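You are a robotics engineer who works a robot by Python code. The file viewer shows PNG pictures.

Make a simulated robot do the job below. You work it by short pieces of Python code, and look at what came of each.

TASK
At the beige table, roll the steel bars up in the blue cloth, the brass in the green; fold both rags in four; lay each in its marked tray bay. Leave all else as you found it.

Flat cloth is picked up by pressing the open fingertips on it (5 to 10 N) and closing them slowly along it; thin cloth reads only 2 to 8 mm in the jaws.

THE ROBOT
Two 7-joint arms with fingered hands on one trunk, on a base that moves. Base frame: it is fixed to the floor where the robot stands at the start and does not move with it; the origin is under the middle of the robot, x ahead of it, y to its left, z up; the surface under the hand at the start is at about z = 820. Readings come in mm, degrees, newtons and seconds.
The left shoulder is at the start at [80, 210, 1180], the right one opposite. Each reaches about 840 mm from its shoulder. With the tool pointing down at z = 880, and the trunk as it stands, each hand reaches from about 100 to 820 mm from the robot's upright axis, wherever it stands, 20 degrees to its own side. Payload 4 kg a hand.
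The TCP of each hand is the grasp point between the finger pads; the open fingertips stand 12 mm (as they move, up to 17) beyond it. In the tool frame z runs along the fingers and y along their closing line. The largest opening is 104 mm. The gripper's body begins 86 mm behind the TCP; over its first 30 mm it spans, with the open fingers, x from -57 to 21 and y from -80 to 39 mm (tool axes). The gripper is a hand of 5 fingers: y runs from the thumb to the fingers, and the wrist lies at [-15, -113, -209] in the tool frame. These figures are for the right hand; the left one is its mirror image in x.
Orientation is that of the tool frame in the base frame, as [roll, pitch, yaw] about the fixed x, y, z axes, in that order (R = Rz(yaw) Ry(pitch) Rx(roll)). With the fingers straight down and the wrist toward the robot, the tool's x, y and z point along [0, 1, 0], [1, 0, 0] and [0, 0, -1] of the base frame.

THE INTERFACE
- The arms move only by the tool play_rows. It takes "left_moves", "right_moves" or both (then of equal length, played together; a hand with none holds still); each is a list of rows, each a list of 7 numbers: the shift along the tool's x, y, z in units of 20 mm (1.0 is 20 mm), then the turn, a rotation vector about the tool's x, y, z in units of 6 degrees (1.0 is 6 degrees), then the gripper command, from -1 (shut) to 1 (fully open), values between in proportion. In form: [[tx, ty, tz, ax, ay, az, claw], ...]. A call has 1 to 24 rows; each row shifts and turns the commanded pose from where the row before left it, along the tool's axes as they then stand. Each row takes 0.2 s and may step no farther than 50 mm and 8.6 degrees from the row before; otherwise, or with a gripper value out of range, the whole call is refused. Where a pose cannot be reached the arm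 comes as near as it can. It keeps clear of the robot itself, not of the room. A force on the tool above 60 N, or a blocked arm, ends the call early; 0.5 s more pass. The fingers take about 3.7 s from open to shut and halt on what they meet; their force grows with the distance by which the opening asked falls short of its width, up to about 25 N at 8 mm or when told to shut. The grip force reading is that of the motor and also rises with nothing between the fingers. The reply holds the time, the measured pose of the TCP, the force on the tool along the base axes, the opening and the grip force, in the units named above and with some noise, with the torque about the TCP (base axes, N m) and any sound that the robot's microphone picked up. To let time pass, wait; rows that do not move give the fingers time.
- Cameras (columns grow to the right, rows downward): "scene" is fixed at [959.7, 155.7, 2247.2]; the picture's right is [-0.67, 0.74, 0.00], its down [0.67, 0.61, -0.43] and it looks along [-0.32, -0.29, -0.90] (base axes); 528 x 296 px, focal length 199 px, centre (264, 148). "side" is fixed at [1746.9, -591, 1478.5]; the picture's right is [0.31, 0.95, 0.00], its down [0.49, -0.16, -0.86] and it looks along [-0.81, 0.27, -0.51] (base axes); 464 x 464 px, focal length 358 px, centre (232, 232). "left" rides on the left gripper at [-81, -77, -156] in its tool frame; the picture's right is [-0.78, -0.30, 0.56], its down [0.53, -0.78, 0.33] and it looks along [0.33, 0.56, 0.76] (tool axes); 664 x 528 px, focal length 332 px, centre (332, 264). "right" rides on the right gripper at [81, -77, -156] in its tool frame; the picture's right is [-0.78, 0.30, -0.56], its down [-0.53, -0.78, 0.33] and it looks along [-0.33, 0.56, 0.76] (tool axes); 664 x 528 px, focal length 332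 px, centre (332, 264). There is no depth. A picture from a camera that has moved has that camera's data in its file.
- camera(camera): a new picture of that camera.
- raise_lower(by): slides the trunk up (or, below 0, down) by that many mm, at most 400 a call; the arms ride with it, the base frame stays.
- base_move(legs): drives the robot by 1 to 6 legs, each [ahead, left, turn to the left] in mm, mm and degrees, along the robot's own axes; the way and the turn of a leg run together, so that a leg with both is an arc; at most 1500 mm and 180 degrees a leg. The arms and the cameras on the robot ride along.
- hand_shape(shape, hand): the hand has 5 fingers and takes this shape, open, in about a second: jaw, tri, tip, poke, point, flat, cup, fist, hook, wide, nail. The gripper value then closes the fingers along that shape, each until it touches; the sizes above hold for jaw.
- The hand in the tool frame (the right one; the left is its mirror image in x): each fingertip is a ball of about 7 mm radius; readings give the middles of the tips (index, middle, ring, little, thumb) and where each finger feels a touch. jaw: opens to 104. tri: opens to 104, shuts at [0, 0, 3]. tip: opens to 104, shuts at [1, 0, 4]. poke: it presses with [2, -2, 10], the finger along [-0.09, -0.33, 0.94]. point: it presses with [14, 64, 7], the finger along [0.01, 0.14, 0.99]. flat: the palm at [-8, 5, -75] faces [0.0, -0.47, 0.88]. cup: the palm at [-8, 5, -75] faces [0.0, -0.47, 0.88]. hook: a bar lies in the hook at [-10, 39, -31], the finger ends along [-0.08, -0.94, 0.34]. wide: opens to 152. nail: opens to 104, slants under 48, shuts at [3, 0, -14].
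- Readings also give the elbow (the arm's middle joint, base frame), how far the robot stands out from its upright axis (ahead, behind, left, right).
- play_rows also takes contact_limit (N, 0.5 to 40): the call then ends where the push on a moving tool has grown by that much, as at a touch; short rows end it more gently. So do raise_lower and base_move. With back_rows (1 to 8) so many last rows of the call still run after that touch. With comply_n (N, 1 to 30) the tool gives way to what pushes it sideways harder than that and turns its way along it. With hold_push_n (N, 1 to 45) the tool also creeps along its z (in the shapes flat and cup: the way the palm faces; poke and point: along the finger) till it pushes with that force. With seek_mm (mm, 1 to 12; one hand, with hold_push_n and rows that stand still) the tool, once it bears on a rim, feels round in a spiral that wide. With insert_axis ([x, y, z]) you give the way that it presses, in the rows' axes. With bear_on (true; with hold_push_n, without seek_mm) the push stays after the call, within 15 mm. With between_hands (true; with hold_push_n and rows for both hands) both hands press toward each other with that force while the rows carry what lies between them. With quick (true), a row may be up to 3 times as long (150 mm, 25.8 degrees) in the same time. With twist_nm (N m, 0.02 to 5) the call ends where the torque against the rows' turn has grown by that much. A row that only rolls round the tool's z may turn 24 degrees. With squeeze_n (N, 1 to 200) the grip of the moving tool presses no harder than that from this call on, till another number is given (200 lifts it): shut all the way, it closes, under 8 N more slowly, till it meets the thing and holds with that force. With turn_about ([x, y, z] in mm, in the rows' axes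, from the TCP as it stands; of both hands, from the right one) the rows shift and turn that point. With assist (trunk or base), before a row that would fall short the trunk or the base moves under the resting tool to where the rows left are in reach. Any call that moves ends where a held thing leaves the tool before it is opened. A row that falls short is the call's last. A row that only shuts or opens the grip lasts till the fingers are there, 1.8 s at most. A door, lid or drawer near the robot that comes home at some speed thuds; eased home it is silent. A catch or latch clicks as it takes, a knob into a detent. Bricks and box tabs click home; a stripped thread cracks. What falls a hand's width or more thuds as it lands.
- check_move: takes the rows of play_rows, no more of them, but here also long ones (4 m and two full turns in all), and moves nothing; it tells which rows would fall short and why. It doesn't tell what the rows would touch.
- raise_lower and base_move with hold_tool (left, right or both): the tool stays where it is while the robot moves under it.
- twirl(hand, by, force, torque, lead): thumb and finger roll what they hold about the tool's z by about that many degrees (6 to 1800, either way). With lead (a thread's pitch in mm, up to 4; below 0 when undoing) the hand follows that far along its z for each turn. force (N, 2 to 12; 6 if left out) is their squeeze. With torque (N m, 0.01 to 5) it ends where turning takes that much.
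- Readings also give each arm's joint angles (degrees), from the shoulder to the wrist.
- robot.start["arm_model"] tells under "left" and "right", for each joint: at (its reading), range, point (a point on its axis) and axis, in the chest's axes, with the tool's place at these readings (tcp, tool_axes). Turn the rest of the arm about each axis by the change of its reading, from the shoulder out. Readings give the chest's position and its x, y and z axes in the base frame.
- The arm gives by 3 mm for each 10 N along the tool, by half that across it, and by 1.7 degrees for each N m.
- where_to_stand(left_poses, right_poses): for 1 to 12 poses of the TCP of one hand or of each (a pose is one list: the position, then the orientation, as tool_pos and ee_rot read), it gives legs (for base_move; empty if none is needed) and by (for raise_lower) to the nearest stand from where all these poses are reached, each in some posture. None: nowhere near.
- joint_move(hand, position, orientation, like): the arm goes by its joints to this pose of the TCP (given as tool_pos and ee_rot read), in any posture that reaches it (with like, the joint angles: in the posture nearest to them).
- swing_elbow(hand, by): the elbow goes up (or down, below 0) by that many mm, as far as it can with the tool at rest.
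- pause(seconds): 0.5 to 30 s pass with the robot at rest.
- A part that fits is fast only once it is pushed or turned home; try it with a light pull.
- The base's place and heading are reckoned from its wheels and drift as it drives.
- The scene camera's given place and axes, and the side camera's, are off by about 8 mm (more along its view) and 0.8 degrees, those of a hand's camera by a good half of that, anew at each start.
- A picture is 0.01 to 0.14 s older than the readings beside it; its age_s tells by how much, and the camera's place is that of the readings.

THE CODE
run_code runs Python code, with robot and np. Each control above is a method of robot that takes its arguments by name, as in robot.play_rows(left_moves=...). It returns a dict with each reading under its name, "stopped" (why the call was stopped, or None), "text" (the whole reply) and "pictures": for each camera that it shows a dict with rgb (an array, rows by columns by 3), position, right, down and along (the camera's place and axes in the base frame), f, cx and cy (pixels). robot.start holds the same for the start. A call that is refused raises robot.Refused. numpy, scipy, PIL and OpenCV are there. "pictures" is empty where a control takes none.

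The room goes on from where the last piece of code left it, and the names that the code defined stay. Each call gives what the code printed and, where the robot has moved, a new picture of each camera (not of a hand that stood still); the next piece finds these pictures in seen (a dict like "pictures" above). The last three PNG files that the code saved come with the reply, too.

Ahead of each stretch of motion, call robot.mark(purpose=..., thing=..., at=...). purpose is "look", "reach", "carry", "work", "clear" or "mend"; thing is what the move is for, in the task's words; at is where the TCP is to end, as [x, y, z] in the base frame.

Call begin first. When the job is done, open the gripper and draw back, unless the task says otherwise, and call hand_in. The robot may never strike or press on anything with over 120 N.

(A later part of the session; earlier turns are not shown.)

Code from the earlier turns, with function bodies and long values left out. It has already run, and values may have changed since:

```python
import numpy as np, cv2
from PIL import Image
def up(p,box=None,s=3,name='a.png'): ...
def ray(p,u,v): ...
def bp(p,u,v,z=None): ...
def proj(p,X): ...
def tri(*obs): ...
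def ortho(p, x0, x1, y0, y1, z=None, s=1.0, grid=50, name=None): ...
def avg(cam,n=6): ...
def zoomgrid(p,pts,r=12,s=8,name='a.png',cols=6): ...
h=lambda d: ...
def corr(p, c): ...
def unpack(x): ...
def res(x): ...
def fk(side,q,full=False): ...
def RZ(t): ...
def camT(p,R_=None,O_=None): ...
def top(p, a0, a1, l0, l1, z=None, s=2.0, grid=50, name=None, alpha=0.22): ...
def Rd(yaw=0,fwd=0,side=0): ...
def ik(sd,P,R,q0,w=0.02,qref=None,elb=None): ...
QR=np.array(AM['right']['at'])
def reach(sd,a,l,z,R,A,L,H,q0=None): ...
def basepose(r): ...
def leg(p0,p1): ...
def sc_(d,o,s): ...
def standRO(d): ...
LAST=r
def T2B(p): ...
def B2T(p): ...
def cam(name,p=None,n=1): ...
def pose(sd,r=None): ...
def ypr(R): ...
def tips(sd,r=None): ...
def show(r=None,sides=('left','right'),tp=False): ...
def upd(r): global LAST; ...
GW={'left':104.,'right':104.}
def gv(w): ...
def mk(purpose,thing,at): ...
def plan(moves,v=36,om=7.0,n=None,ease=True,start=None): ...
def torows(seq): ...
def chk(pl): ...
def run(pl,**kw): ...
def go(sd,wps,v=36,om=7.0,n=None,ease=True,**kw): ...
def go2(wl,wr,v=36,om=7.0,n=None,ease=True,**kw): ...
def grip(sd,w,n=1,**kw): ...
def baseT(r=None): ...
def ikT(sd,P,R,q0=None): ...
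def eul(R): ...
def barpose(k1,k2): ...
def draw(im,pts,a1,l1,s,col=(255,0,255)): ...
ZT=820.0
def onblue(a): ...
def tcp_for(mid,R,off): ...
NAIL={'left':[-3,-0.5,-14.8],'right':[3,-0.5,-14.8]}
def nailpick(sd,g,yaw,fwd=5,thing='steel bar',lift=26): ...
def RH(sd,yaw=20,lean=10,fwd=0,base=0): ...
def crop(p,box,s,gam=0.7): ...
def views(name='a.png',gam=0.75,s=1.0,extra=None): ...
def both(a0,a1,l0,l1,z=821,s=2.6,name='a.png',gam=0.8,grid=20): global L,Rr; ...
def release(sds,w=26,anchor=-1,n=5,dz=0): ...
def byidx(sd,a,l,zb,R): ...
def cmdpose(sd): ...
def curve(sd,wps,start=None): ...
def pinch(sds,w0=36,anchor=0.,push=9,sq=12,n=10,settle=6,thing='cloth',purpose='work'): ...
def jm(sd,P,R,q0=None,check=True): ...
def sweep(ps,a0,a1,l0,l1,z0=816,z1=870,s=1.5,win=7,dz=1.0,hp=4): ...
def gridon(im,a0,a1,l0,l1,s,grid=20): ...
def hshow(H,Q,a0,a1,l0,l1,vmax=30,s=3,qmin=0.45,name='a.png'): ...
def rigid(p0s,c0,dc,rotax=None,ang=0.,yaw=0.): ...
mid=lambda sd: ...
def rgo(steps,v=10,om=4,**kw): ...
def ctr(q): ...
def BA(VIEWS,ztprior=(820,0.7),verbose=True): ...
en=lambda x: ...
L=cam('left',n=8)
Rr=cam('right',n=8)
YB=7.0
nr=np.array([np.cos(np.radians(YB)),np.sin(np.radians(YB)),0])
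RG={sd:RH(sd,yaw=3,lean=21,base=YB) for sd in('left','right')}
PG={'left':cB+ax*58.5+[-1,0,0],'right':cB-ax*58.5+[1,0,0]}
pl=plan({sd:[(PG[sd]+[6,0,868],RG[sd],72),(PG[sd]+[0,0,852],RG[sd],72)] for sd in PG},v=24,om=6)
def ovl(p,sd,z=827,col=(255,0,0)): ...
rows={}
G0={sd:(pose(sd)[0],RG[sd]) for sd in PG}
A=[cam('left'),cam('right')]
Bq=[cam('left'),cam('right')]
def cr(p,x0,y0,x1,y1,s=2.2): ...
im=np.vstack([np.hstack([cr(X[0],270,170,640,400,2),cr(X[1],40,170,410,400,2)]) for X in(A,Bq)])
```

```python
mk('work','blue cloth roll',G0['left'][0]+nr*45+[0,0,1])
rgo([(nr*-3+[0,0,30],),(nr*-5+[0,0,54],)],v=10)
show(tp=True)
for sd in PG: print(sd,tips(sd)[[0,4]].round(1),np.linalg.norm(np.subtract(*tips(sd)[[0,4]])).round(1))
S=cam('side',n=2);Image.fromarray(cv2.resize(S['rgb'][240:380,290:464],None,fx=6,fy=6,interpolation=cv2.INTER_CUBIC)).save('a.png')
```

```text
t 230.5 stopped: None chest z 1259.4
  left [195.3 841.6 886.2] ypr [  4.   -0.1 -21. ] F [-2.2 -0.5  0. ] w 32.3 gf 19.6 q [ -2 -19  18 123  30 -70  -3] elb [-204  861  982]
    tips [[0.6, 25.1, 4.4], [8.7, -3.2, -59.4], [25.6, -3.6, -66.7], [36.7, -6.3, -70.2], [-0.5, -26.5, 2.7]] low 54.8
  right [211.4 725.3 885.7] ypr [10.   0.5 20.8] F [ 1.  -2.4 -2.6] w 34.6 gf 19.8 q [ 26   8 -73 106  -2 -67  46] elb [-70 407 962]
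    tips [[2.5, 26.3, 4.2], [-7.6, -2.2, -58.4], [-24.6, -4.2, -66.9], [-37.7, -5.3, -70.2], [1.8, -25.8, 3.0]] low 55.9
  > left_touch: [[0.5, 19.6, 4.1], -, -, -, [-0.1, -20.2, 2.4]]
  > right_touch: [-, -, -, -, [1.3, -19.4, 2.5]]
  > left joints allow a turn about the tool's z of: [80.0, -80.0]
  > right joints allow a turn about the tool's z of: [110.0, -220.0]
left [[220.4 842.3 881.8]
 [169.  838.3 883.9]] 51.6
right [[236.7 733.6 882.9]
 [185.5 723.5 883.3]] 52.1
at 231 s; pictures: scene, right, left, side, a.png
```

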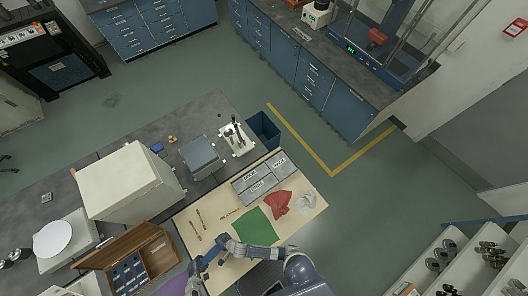

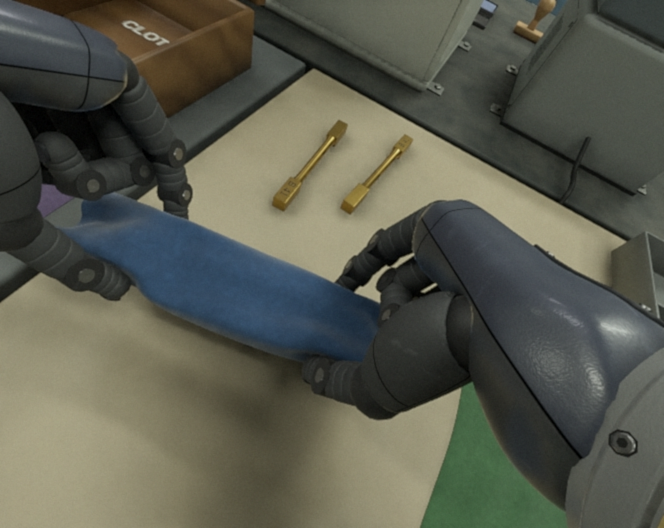

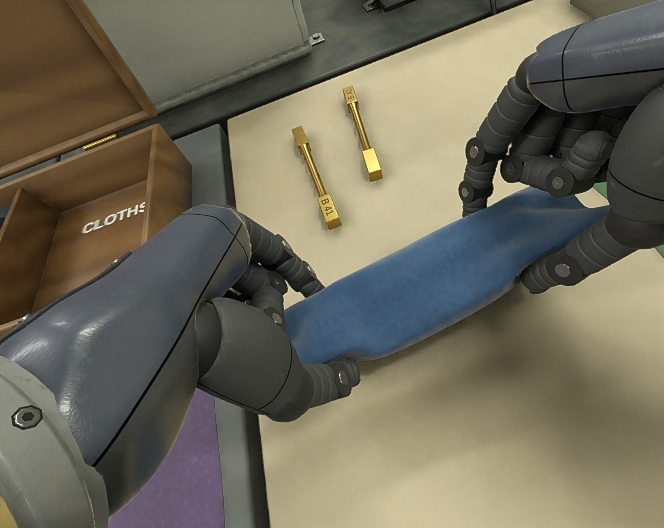

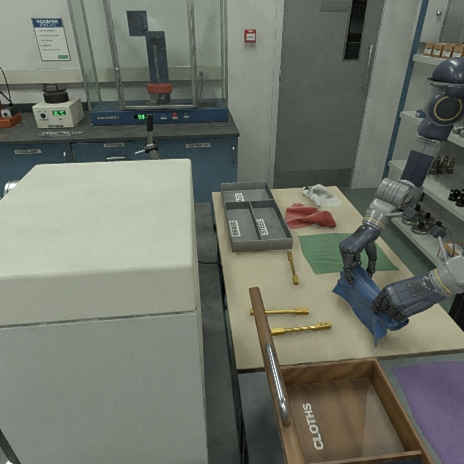

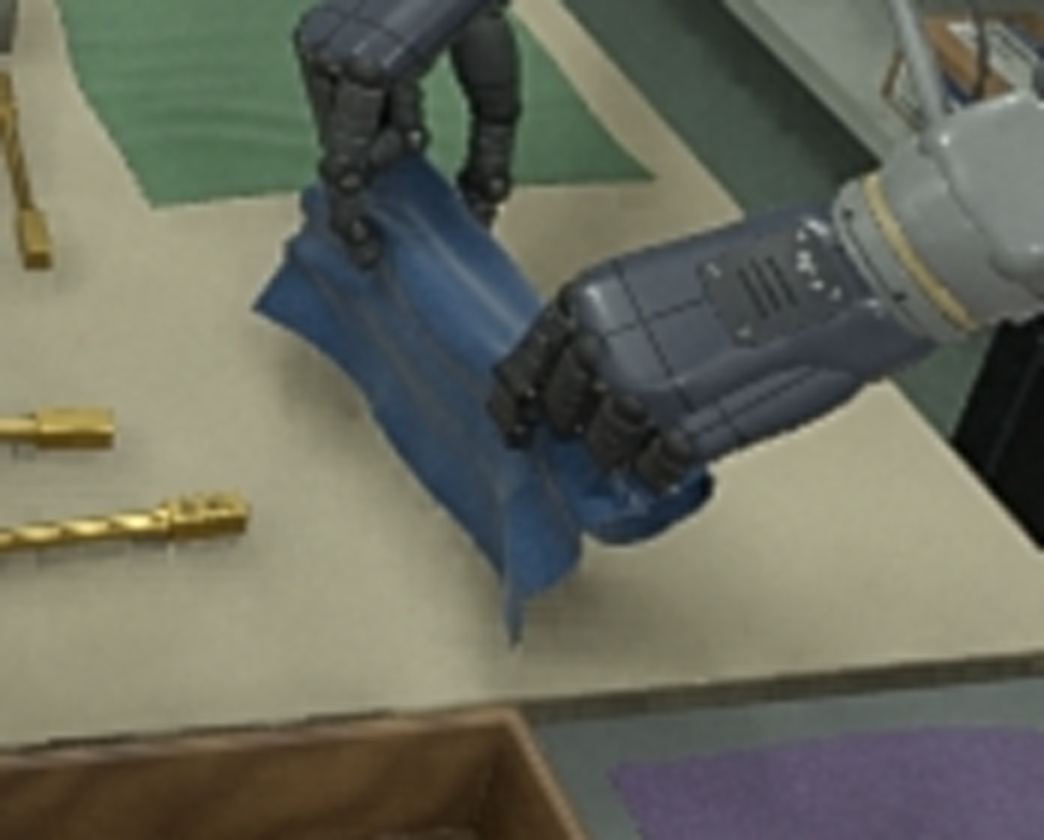

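```python
def atl(p,u,v,l):
    o,d=ray(p,u,v);return o+d*(l-o[1])/d[1]
for nm,(x,y),ls in[('R corner',(255,310),(690,700,710)),('mid edge',(375,410),(760,780,800)),('mid2',(440,500),(820,840)),('L corner',(515,645),(885,895,905)),('L side',(578,560),(885,895)),('idxR',(365,248),(733,)),('idxL',(518,430),(842,))]:
    print(nm,[atl(S,290+x/6,240+y/6,l).round().tolist() for l in ls])
C=cam('scene',n=4);Image.fromarray(cv2.resize(C['rgb'][225:296,165:260],None,fx=10,fy=10,interpolation=cv2.INTER_CUBIC)).save('a.png')
print(C['position'],S['position'])
```

```text
R corner [[263.0, 690.0, 815.0], [268.0, 700.0, 824.0], [273.0, 710.0, 833.0]]
mid edge [[234.0, 760.0, 814.0], [245.0, 780.0, 834.0], [257.0, 800.0, 854.0]]
mid2 [[231.0, 820.0, 820.0], [244.0, 840.0, 842.0]]
L corner [[227.0, 885.0, 807.0], [234.0, 895.0, 819.0], [241.0, 905.0, 831.0]]
L side [[211.0, 885.0, 852.0], [219.0, 895.0, 863.0]]
idxR [[239.0, 733.0, 884.0]]
idxL [[220.0, 842.0, 879.0]]
[  66.72000127  492.62441849 2240.82388065] [ 621.18768638 1424.82353247 1475.52277515]
at 231 s; pictures: a.png
```

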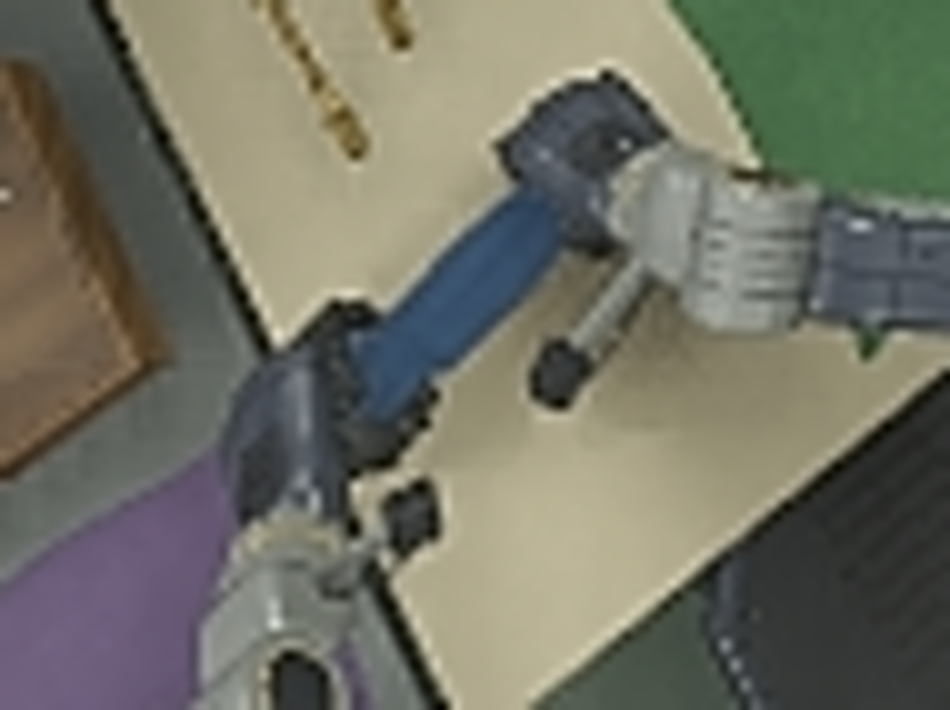

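```python
rgo([(nr*12+[0,0,51],),(nr*30+[0,0,42],)],v=9)
show(tp=True)
for sd in PG: print(sd,tips(sd)[[0,4]].round(1),np.linalg.norm(np.subtract(*tips(sd)[[0,4]])).round(1))
S=cam('side',n=2);Image.fromarray(cv2.resize(S['rgb'][240:380,290:464],None,fx=6,fy=6,interpolation=cv2.INTER_CUBIC)).save('a.png')
```

```text
t 232.1 stopped: None chest z 1259.4
  left [230.4 845.3 874.2] ypr [  4.    0.1 -21.3] F [-3.2  0.8  0.9] w 32.3 gf 19.9 q [ -3 -12  19 116  28 -70  -4] elb [-169  860  970]
    tips [[0.6, 25.1, 4.4], [8.7, -3.2, -59.4], [25.6, -3.6, -66.7], [36.7, -6.3, -70.2], [-0.5, -26.5, 2.7]] low 42.9
  right [246.1 729.  874.3] ypr [10. -0. 21.] F [ 2.4 -2.7  0.2] w 34.6 gf 19.8 q [ 20  17 -69  99   5 -64  50] elb [-26 394 971]
    tips [[2.5, 26.3, 4.2], [-7.6, -2.2, -58.4], [-24.6, -4.2, -66.9], [-37.7, -5.3, -70.2], [1.0, -26.0, 2.7]] low 44.3
  > left_touch: [[1.9, 19.9, 4.0], -, -, -, [0.1, -20.3, 3.0]]
  > right_touch: [-, -, -, -, [1.2, -19.3, 3.5]]
  > left joints allow a turn about the tool's z of: [80.0, -80.0]
  > right joints allow a turn about the tool's z of: [130.0, -210.0]
left [[255.5 846.  869.9]
 [204.1 842.  871.8]] 51.6
right [[271.3 737.3 871.3]
 [220.2 726.3 872.1]] 52.3
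at 232 s; pictures: scene, right, left, side, a.png
```

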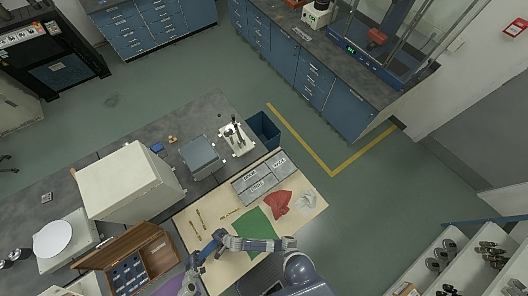

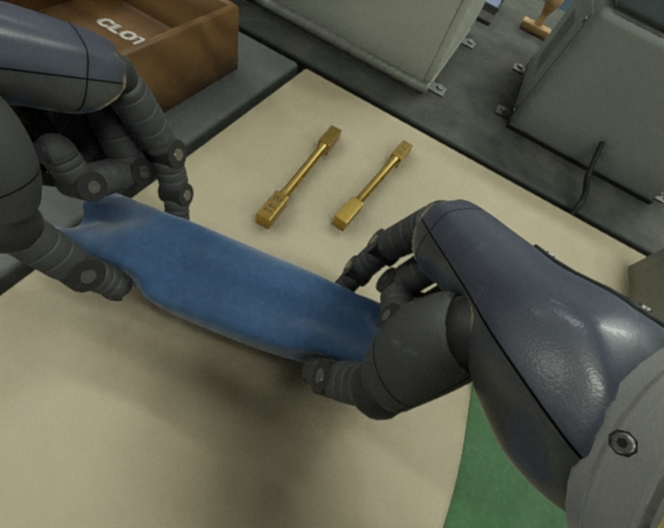

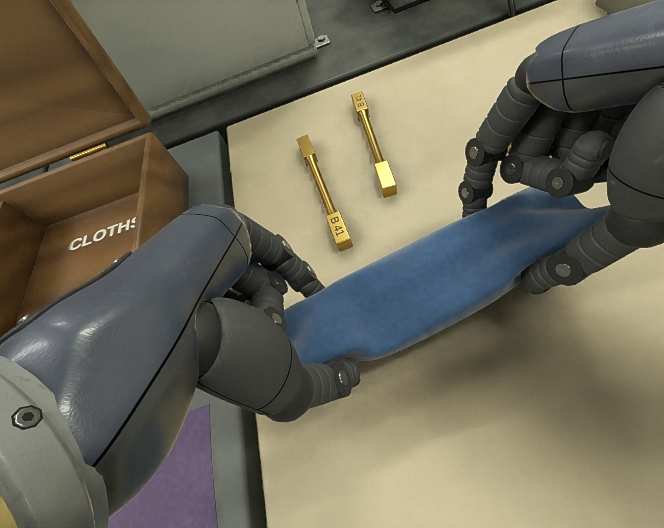

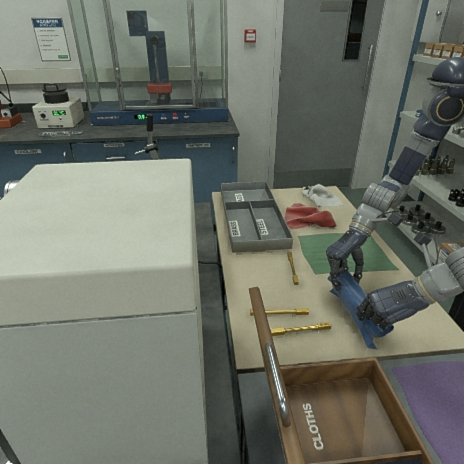

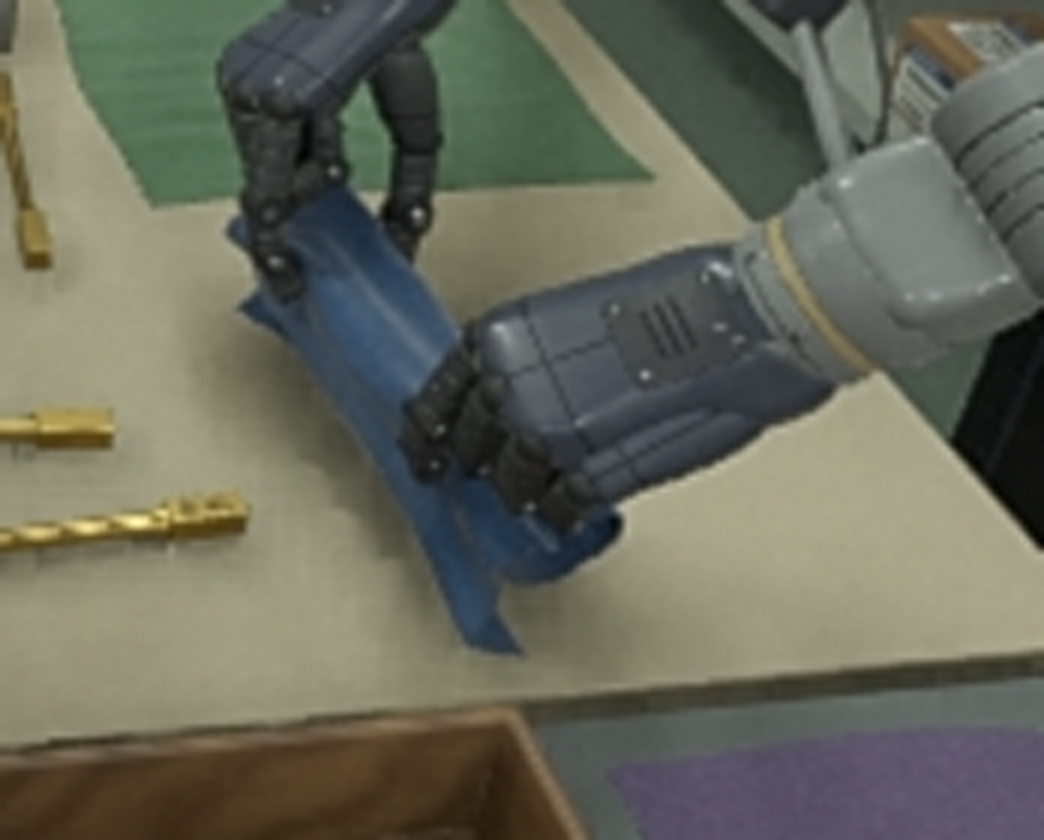

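```python
mk('work','blue cloth roll',G0['left'][0]+nr*64+[0,0,1])
rgo([(nr*47+[0,0,34],),(nr*60+[0,0,16],),(nr*64+[0,0,1.0],)],v=9)
show(tp=True)
for sd in PG: print(sd,tips(sd)[[0,4]].round(1),np.linalg.norm(np.subtract(*tips(sd)[[0,4]])).round(1))
S=cam('side',n=2);Image.fromarray(cv2.resize(S['rgb'][240:380,290:464],None,fx=6,fy=6,interpolation=cv2.INTER_CUBIC)).save('a.png')
```

```text
t 234.0 stopped: None chest z 1259.2
  left [264.5 849.8 834.4] ypr [  3.9   0.4 -21. ] F [-1.6 -1.3  0.4] w 32.3 gf 19.7 q [ -3  -7  19 104  28 -64  -8] elb [-143  858  964]
    tips [[0.6, 25.1, 4.4], [8.7, -3.2, -59.4], [25.6, -3.6, -66.7], [36.7, -6.3, -70.2], [-0.5, -26.5, 2.7]] low 3.2
  right [280.3 733.4 833.2] ypr [10. -0. 21.] F [ 1.4 -1.2  0.7] w 34.6 gf 20.4 q [ 17  22 -68  87   8 -55  51] elb [ -1 391 978]
    tips [[2.5, 26.3, 4.2], [-7.6, -2.2, -58.4], [-24.6, -4.2, -66.9], [-37.7, -5.3, -70.2], [1.0, -26.0, 2.7]] low 3.2
  > left_touch: [[1.6, 19.0, 4.0], -, -, -, [0.6, -19.8, 2.9]]
  > right_touch: [-, -, -, -, [1.0, -18.8, 3.3]]
  > left joints allow a turn about the tool's z of: [190.0, -100.0]
  > right joints allow a turn about the tool's z of: [150.0, -170.0]
left [[289.7 850.5 830.2]
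 [238.2 846.6 831.9]] 51.6
right [[305.6 741.8 830.2]
 [254.4 730.8 831. ]] 52.3
at 234 s; pictures: scene, right, left, side, a.png
```

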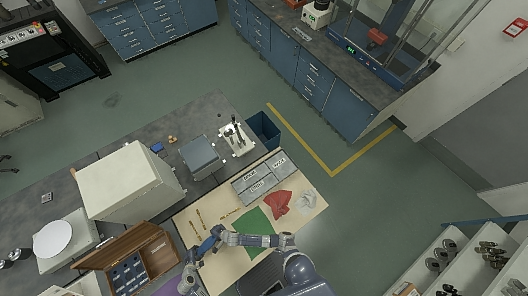

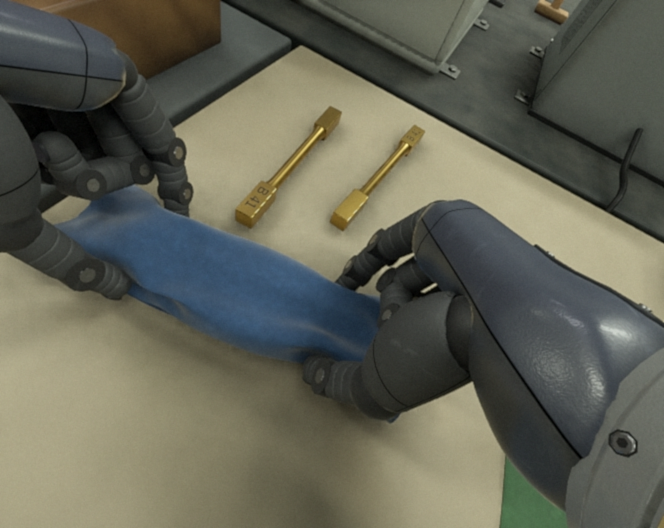

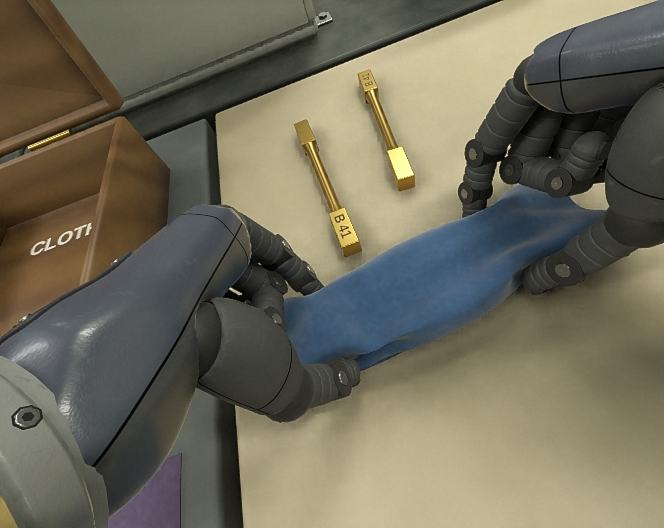

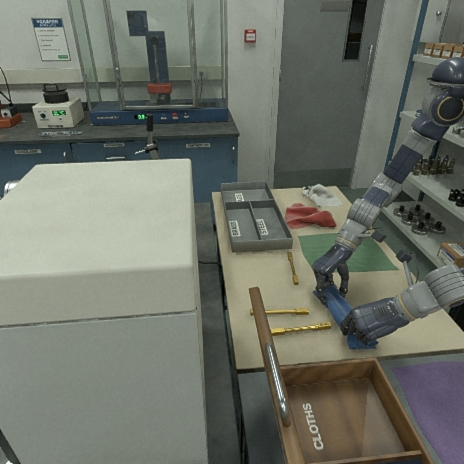

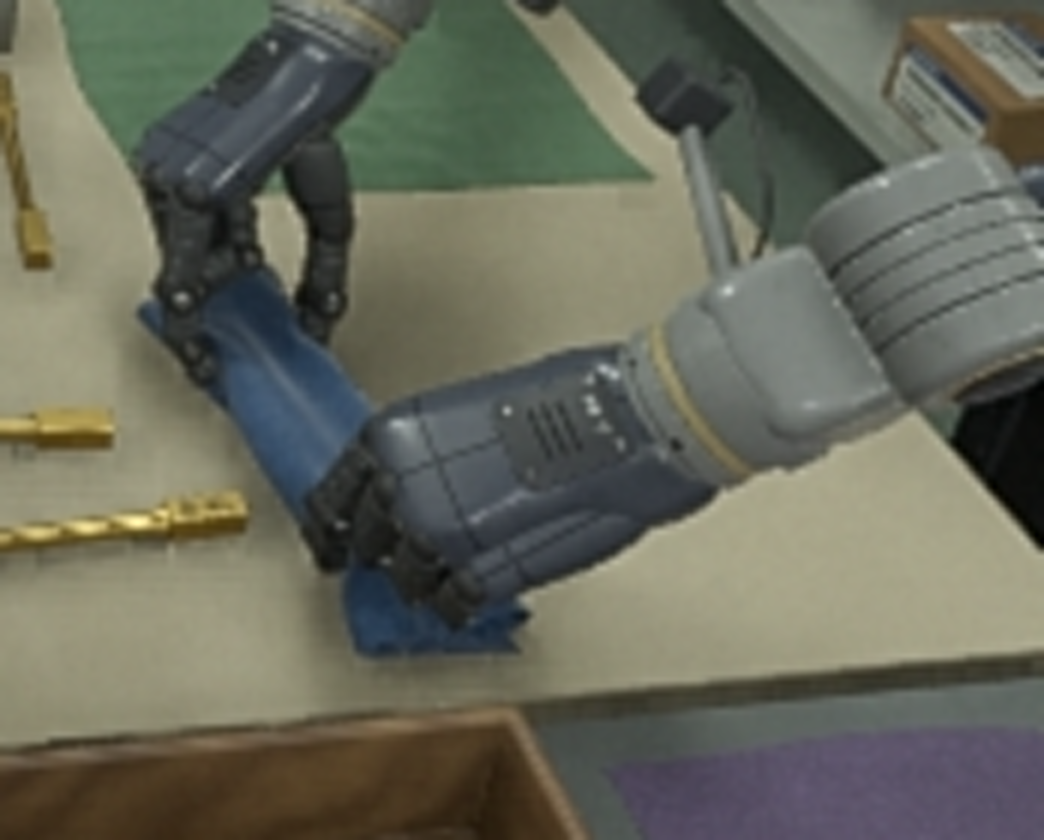

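```python
BLUE_G={sd:pose(sd) for sd in PG};BLUE_T={sd:tips(sd)[[0,4]] for sd in PG}
mk('clear','blue cloth roll',BLUE_G['left'][0]+[0,10,75])
GW['left']=GW['right']=36
grip(['left','right'],58,n=1)
go2([(BLUE_G['left'][0]+[0,0,28],RG['left'],58),(BLUE_G['left'][0]+[10,8,75],RH('left',yaw=14,lean=15,base=YB),50)],
    [(BLUE_G['right'][0]+[0,0,28],RG['right'],58),(BLUE_G['right'][0]+[8,-45,75],RH('right',yaw=0,lean=12,base=YB),50)],v=22)
show()
both(200,530,490,920,z=830,s=1.7)
Image.fromarray(np.hstack([L['rgb'],Rr['rgb']])).save('b.png')
```

```text
t 237.1 stopped: None chest z 1259.5
  left [274.3 858.  909.9] ypr [ -6.6  -0.  -15.2] F [-1.9 -1.3  0.6] w 49.9 gf 0.1 q [ -1   6  20 111  25 -86 -15] elb [-79 853 959]
  right [288.9 688.1 909. ] ypr [ 7.2 -0.1 12.1] F [1.2 0.8 0.5] w 49.9 gf 0.0 q [ 16  30 -66  99   8 -77  52] elb [ 34 381 994]
  > left joints allow a turn about the tool's z of: [190.0, -220.0]
  > right joints allow a turn about the tool's z of: [70.0, -210.0]
at 237 s; pictures: scene, right, left, side, a.png, b.png
```

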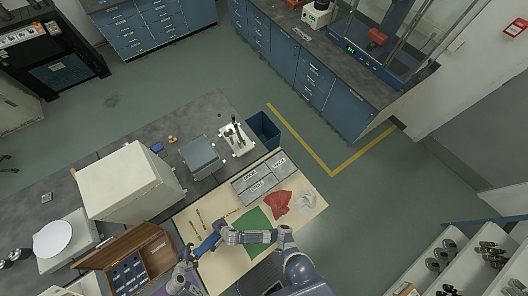

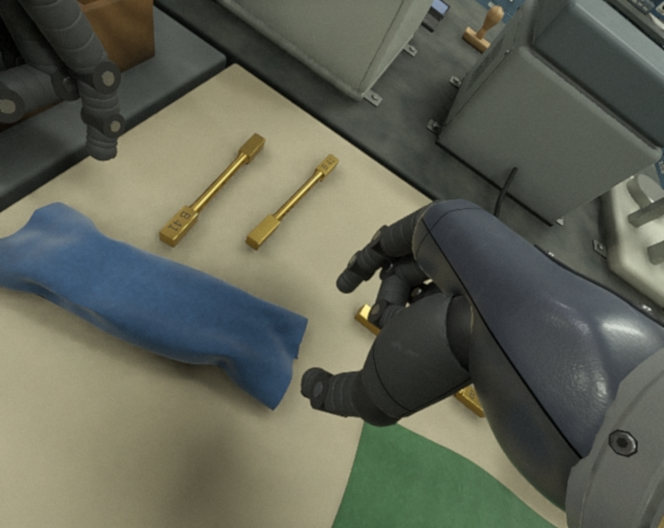

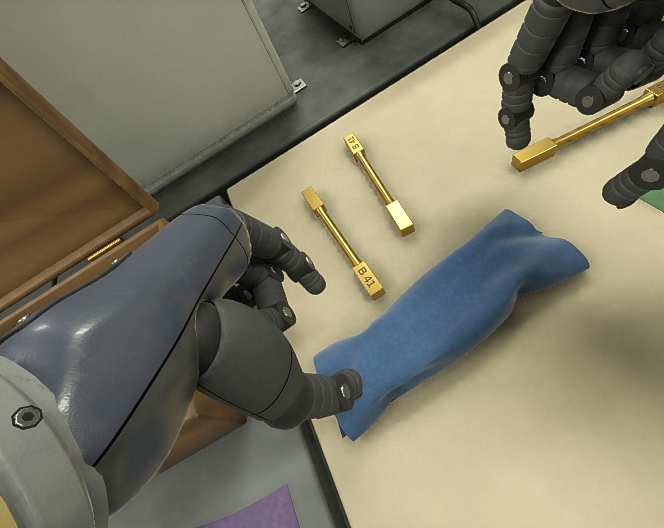

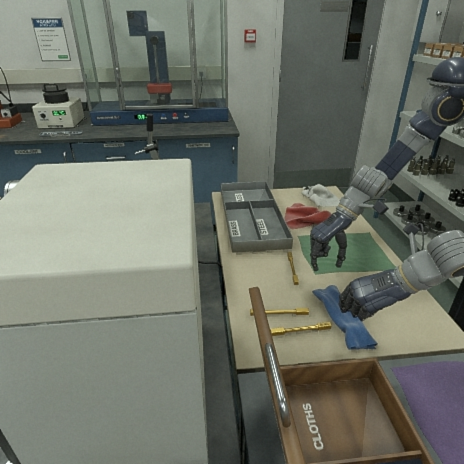

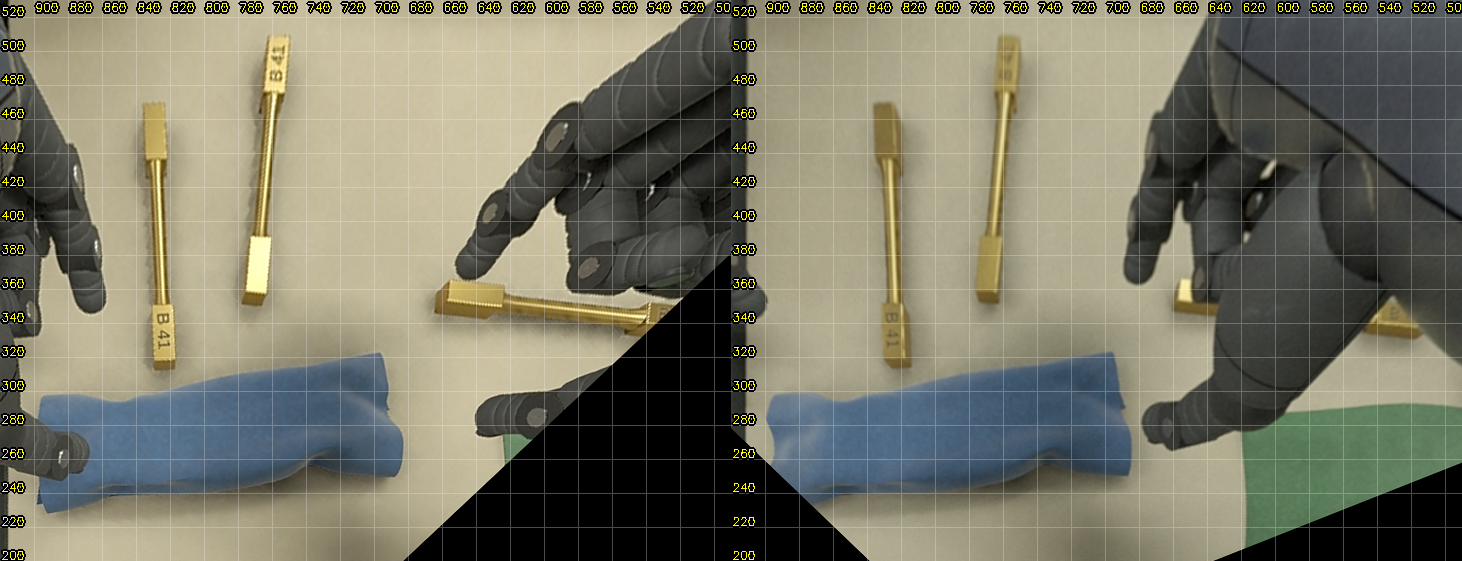

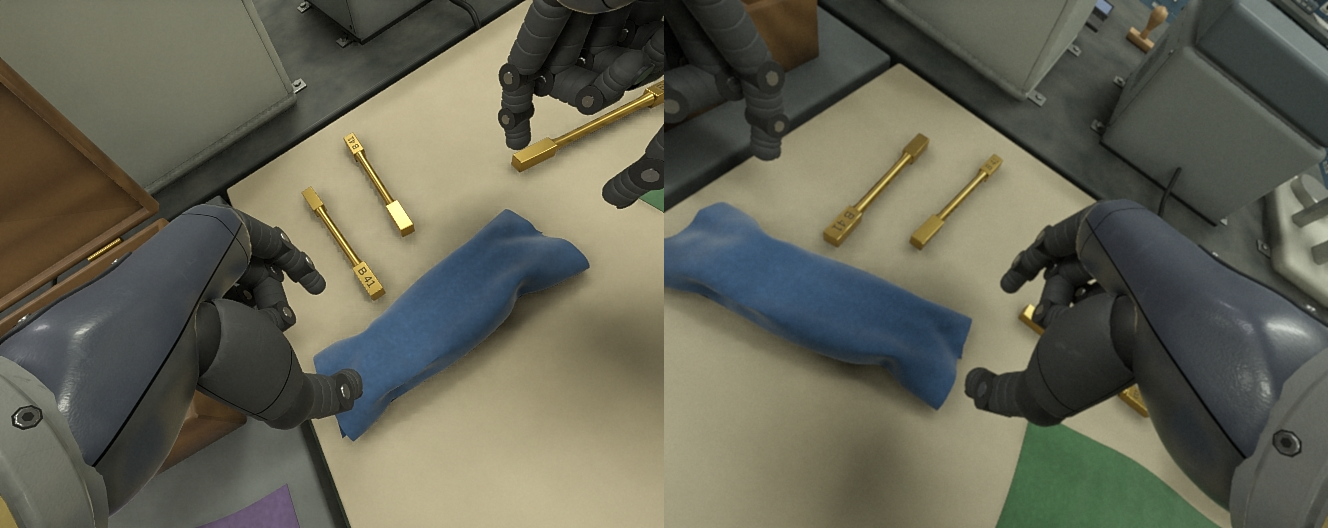

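```python
S=cam('side',n=2);C=cam('scene',n=3)
Image.fromarray(np.hstack([cv2.resize(C['rgb'][210:296,70:200],None,fx=7,fy=7,interpolation=cv2.INTER_CUBIC)[:600],cv2.resize(S['rgb'][264:464,220:420],None,fx=3,fy=3,interpolation=cv2.INTER_CUBIC)])).save('a.png')
for l in(960,980,1000): print(atl(S,253,289,l).round())
print(tri((L,157,209),(S,272,366)))
print(NAIL,QR)
def ikat(sd,P,R,dl=0,da=0,dz=0,q0=None):
    q,e,el=ikT(sd,np.array(P,float)-[da,dl,dz],R,q0);return q.round().astype(int).tolist(),round(e,1),(el+[da,dl,dz]).round().astype(int).tolist()
for dl in(0,-70,-135):
    print('dl',dl)
    for sd,P,R in[('left',(392,826,815),Rd(-88,5)),('left',(431,763,815),Rd(-95,5)),('left',(200,510,815),Rd(-1,5)),('right',(350,583,815),Rd(-6,5)),('right',(233,510,815),Rd(-1,5)),('left',(50,590,832),RH('left',30,0)),('right',(50,430,832),RH('right',30,0))]:
        print('  ',sd,P,ikat(sd,P,R,dl=dl,q0=np.array(LAST[sd+'_joint angles'])))
print(baseT())
print({k:[j['range'] for j in v['joints']] if 'joints' in v else v.keys() for k,v in robot.start['arm_model'].items() if isinstance(v,dict)})
```

```text
[ 537.  960. 1078.]
[ 541.  980. 1095.]
[ 544. 1000. 1112.]
(array([497.04039778, 970.77345704, 888.50779637]), [array([-0.1,  0.7]), array([-0.3, -0.3])])
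{'left': [-3, -0.5, -14.8], 'right': [3, -0.5, -14.8]} [ 41.97  52.86 -40.42  99.05  33.41 -98.54  15.07]
dl 0
   left (392, 826, 815) ([8, 46, 10, 36, 34, -91, -104], np.float64(0.0), [111, 886, 1037])
   left (431, 763, 815) ([3, 64, 18, 4, 25, -79, -111], np.float64(1.5), [171, 868, 1110])
   left (200, 510, 815) ([-52, 18, -15, 77, -34, -79, 70], np.float64(0.0), [-40, 804, 969])
   right (350, 583, 815) ([25, 25, -70, 83, -10, -65, 56], np.float64(0.0), [3, 373, 985])
   right (233, 510, 815) ([19, -17, -27, 108, -13, -51, 9], np.float64(0.0), [-196, 469, 978])
   left (50, 590, 832) ([-37, -15, -31, 112, -31, -70, 39], np.float64(0.0), [-158, 928, 974])
   right (50, 430, 832) ([11, -44, 19, 125, 47, -65, -66], np.float64(0.1), [-310, 492, 1055])
dl -70
   left (392, 826, 815) ([17, 51, 11, 27, 31, -93, -112], np.float64(0.1), [125, 849, 1057])
   left (431, 763, 815) ([11, 64, 16, 4, 24, -82, -116], np.float64(6.0), [169, 831, 1111])
   left (200, 510, 815) ([-44, 7, -16, 90, -35, -76, 62], np.float64(0.0), [-75, 786, 959])
   right (350, 583, 815) ([8, 32, -68, 75, -9, -70, 68], np.float64(0.0), [53, 331, 1002])
   right (233, 510, 815) ([16, -12, -42, 104, -27, -57, 29], np.float64(0.0), [-173, 382, 969])
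   left (50, 590, 832) ([-19, -35, -28, 121, -26, -54, 17], np.float64(0.0), [-260, 864, 1022])
   right (50, 430, 832) ([99, 59, -145, 127, 24, -47, 23], np.float64(38.6), [-153, 113, 1119])
dl -135
   left (392, 826, 815) ([25, 62, 15, 7, 24, -89, -121], np.float64(0.2), [146, 827, 1102])
   left (431, 763, 815) ([17, 65, 15, 4, 24, -84, -121], np.float64(14.1), [164, 795, 1113])
   left (200, 510, 815) ([-34, -4, -16, 100, -34, -69, 54], np.float64(0.0), [-120, 755, 962])
   right (350, 583, 815) ([-8, 39, -65, 65, -6, -72, 77], np.float64(0.0), [88, 311, 1022])
   right (233, 510, 815) ([18, -1, -62, 97, -31, -67, 49], np.float64(0.0), [-114, 295, 960])
   left (50, 590, 832) ([-9, -47, -16, 127, -6, -44, -10], np.float64(0.0), [-318, 773, 1069])
   right (50, 430, 832) ([-23, -45, -8, 127, -4, -45, -2], np.float64(0.0), [-306, 220, 1063])
[-170.39539399  655.32163437   -1.06467862]
{'left': dict_keys(['at', 'range', 'point', 'axis', 'slides', 'tcp', 'tool_axes']), 'right': dict_keys(['at', 'range', 'point', 'axis', 'slides', 'tcp', 'tool_axes'])}
at 237 s; pictures: a.png
```

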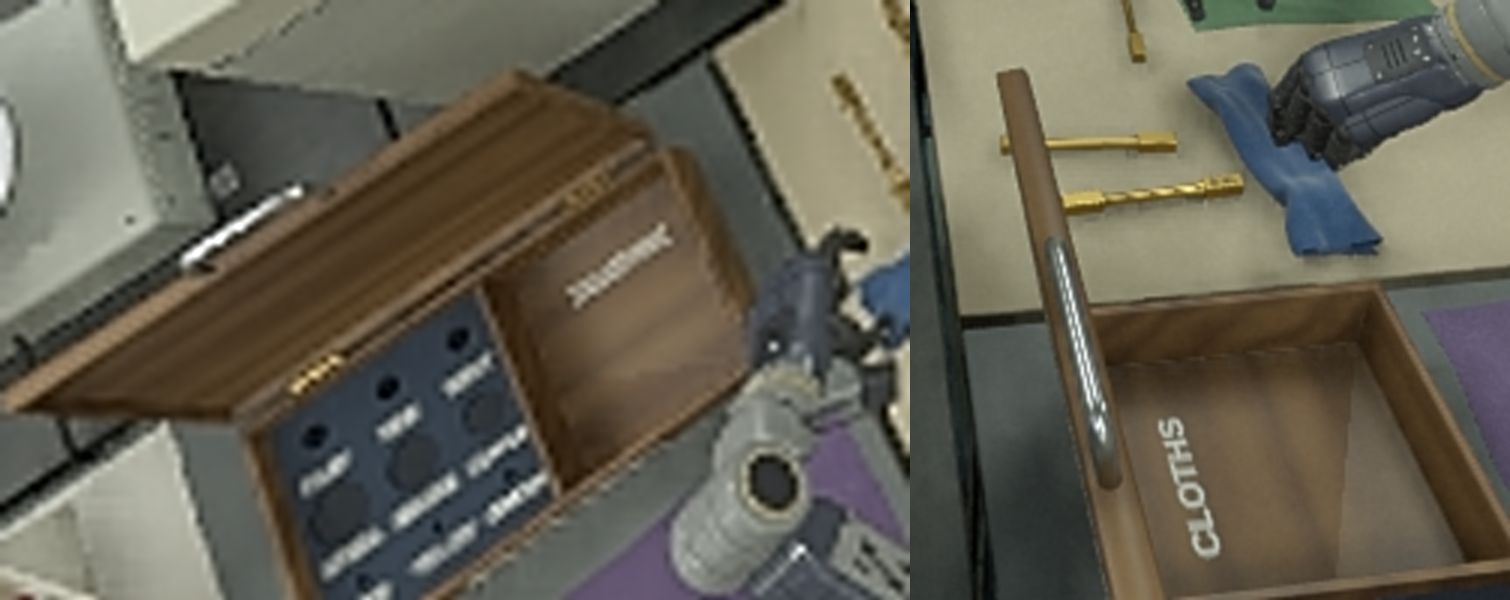

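```python
print(robot.start['arm_model']['left']['range'],robot.start['arm_model']['right']['range'])
for dz in(0,-60,-120):
    print('dz',dz)
    for sd,P,R in[('left',(392,826,815),Rd(-88,5)),('left',(431,763,815),Rd(-95,5)),('left',(431,763,900),Rd(-95,5)),('right',(431,763,815),Rd(85,5)),('left',(200,510,815),Rd(-1,5)),('left',(200,510,900),Rd(-1,5)),('right',(350,583,815),Rd(-6,5)),('right',(233,510,815),Rd(-1,5))]:
        print('  ',sd,P,ikat(sd,P,R,dz=dz,q0=np.array(LAST[sd+'_joint angles'])))
im=np.hstack([top(L,300,520,730,860,z=833,s=4,grid=10),top(Rr,300,520,730,860,z=833,s=4,grid=10)]);Image.fromarray(im).save('a.png')
im=np.vstack([top(L,320,380,500,680,z=833,s=6,grid=10),top(Rr,320,380,500,680,z=833,s=6,grid=10)]);Image.fromarray(im).save('b.png')
```

```text
[[-107.0, 107.0], [-66.0, 124.0], [-147.0, 147.0], [2.0, 147.0], [-164.0, 164.0], [-115.0, 115.0], [-172.0, 172.0]] [[-107.0, 107.0], [-66.0, 124.0], [-147.0, 147.0], [2.0, 147.0], [-164.0, 164.0], [-115.0, 115.0], [-172.0, 172.0]]
dz 0
   left (392, 826, 815) ([8, 46, 10, 36, 34, -91, -104], np.float64(0.0), [111, 886, 1037])
   left (431, 763, 815) ([3, 64, 18, 4, 25, -79, -111], np.float64(1.5), [171, 868, 1110])
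   left (431, 763, 900) ([1, 59, 10, 29, 33, -95, -99], np.float64(0.1), [158, 862, 1090])
   right (431, 763, 815) ([-20, 64, -16, 4, 62, -54, -87], np.float64(10.4), [153, 524, 1111])
   left (200, 510, 815) ([-52, 18, -15, 77, -34, -79, 70], np.float64(0.0), [-40, 804, 969])
   left (200, 510, 900) ([-53, 23, -15, 88, -32, -91, 61], np.float64(0.0), [-26, 785, 976])
   right (350, 583, 815) ([25, 25, -70, 83, -10, -65, 56], np.float64(0.0), [3, 373, 985])
   right (233, 510, 815) ([19, -17, -27, 108, -13, -51, 9], np.float64(0.0), [-196, 469, 978])
dz -60
   left (392, 826, 815) ([8, 46, 8, 47, 36, -100, -97], np.float64(0.0), [113, 886, 978])
   left (431, 763, 815) ([2, 59, 11, 24, 32, -92, -102], np.float64(0.1), [159, 862, 1030])
   left (431, 763, 900) ([1, 61, 8, 36, 35, -103, -93], np.float64(0.0), [164, 862, 1039])
   right (431, 763, 815) ([-18, 66, -22, 12, 63, -63, -78], np.float64(0.1), [161, 515, 1062])
   left (200, 510, 815) ([-53, 21, -15, 85, -33, -88, 63], np.float64(0.0), [-31, 792, 913])
   left (200, 510, 900) ([-53, 29, -14, 93, -32, -100, 55], np.float64(0.0), [-11, 761, 928])
   right (350, 583, 815) ([24, 29, -68, 91, -6, -76, 53], np.float64(0.0), [23, 367, 934])
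   right (233, 510, 815) ([22, -14, -33, 118, -13, -64, 8], np.float64(0.0), [-180, 466, 912])
dz -120
   left (392, 826, 815) ([9, 49, 7, 54, 38, -107, -90], np.float64(0.0), [123, 889, 928])
   left (431, 763, 815) ([1, 60, 8, 34, 34, -100, -95], np.float64(0.0), [161, 862, 974])
   left (431, 763, 900) ([1, 66, 7, 40, 37, -109, -87], np.float64(0.0), [176, 863, 998])
   right (431, 763, 815) ([-14, 66, -29, 25, 64, -69, -67], np.float64(0.1), [166, 495, 1003])
   left (200, 510, 815) ([-53, 26, -14, 91, -32, -97, 57], np.float64(0.0), [-18, 772, 862])
   left (200, 510, 900) ([-54, 37, -14, 96, -32, -109, 49], np.float64(0.0), [9, 732, 887])
   right (350, 583, 815) ([21, 36, -64, 97, 0, -85, 51], np.float64(0.0), [52, 363, 891])
   right (233, 510, 815) ([28, -6, -42, 125, -13, -79, 10], np.float64(0.0), [-142, 453, 843])
at 237 s; pictures: a.png, b.png
```

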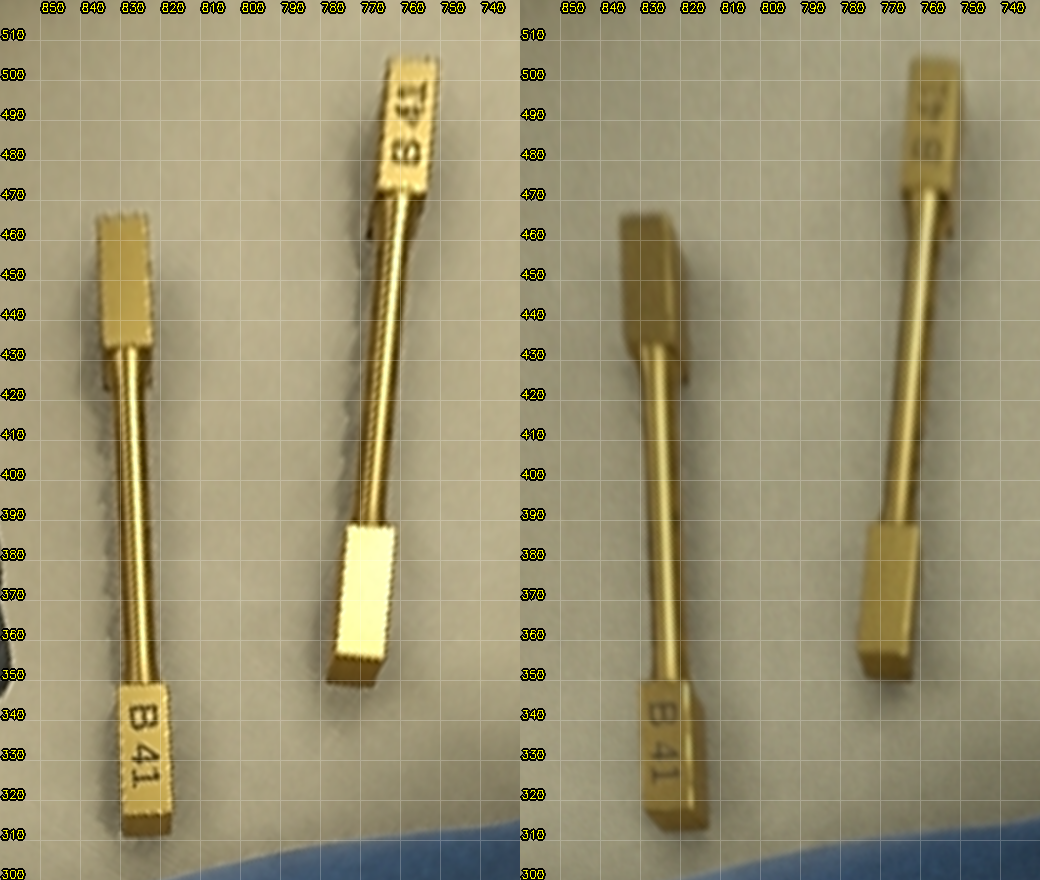

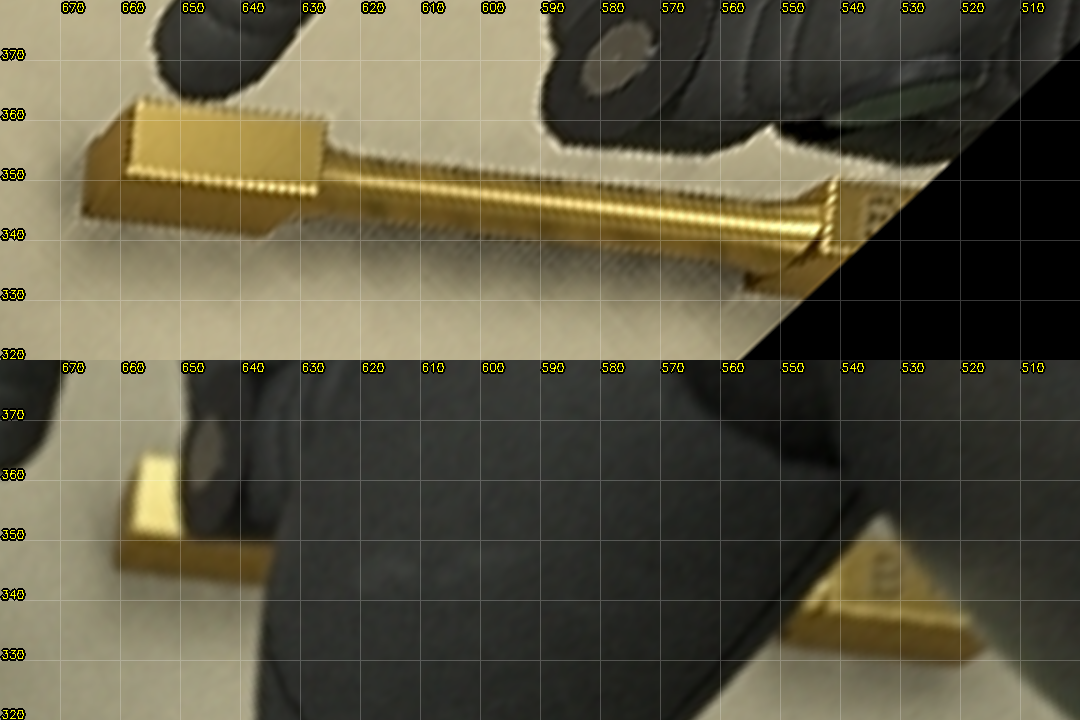

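```python
B1=np.array([349.7,583.7]);B2=np.array([430.8,763.2]);B3=np.array([391.6,826.3])
R1=Rd(-6.3,5);R3=Rd(-87.4,5);R2=Rd(-95.1,5)
P1=tcp_for(np.r_[B1,ZT+8.5],R1,NAIL['right']);P3=tcp_for(np.r_[B3,ZT+8.5],R3,NAIL['left']);P2=tcp_for(np.r_[B2,ZT+8.5],R2,NAIL['left'])
mk('reach','brass bar',P1)
upd(robot.hand_shape(shape='nail',hand='right'));upd(robot.hand_shape(shape='nail',hand='left'))
GW['left']=LAST['left_width'];GW['right']=LAST['right_width'];show(tp=True)
pl=plan({'left':[(P3+[0,0,100],R3,18)],'right':[(P1+[0,0,95],R1,18)]},v=30,om=7.5);chk(pl)
```

```text
t 239.0 stopped: None chest z 1259.5
  left [274.2 857.8 909.6] ypr [ -6.6  -0.  -15.2] F [-2.1 -1.3  1. ] w 97.3 gf 0.0 q [ -1   6  20 111  25 -86 -15] elb [-80 853 959]
    tips [[-0.6, 57.6, 1.4], [9.0, -4.2, -46.7], [24.7, -7.1, -55.1], [35.6, -7.8, -61.2], [0.1, -58.7, 1.9]] low 80.7
  right [288.5 688.4 908.4] ypr [ 7.2 -0.2 12.1] F [ 1.3  0.9 -0.1] w 95.4 gf 0.1 q [ 16  29 -66  99   8 -76  52] elb [ 33 382 994]
    tips [[-0.3, 53.2, 4.1], [-9.8, -3.6, -47.6], [-24.9, -6.1, -54.7], [-36.0, -7.8, -61.2], [0.7, -59.0, 2.3]] low 77.1
check(13 rows): every row is in reach
left fingertips at the last pose, as now bent (base frame): [[1171.0, -224.0, 916.0], [1234.0, -244.0, 960.0], [1235.0, -261.0, 968.0], [1235.0, -272.0, 973.0], [1287.0, -244.0, 906.0]]
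right fingertips at the last pose, as now bent (base frame): [[981.0, -192.0, 910.0], [992.0, -130.0, 956.0], [978.0, -121.0, 963.0], [969.0, -116.0, 969.0], [1017.0, -85.0, 902.0]]
at 239 s; pictures: scene, right, left, side
```

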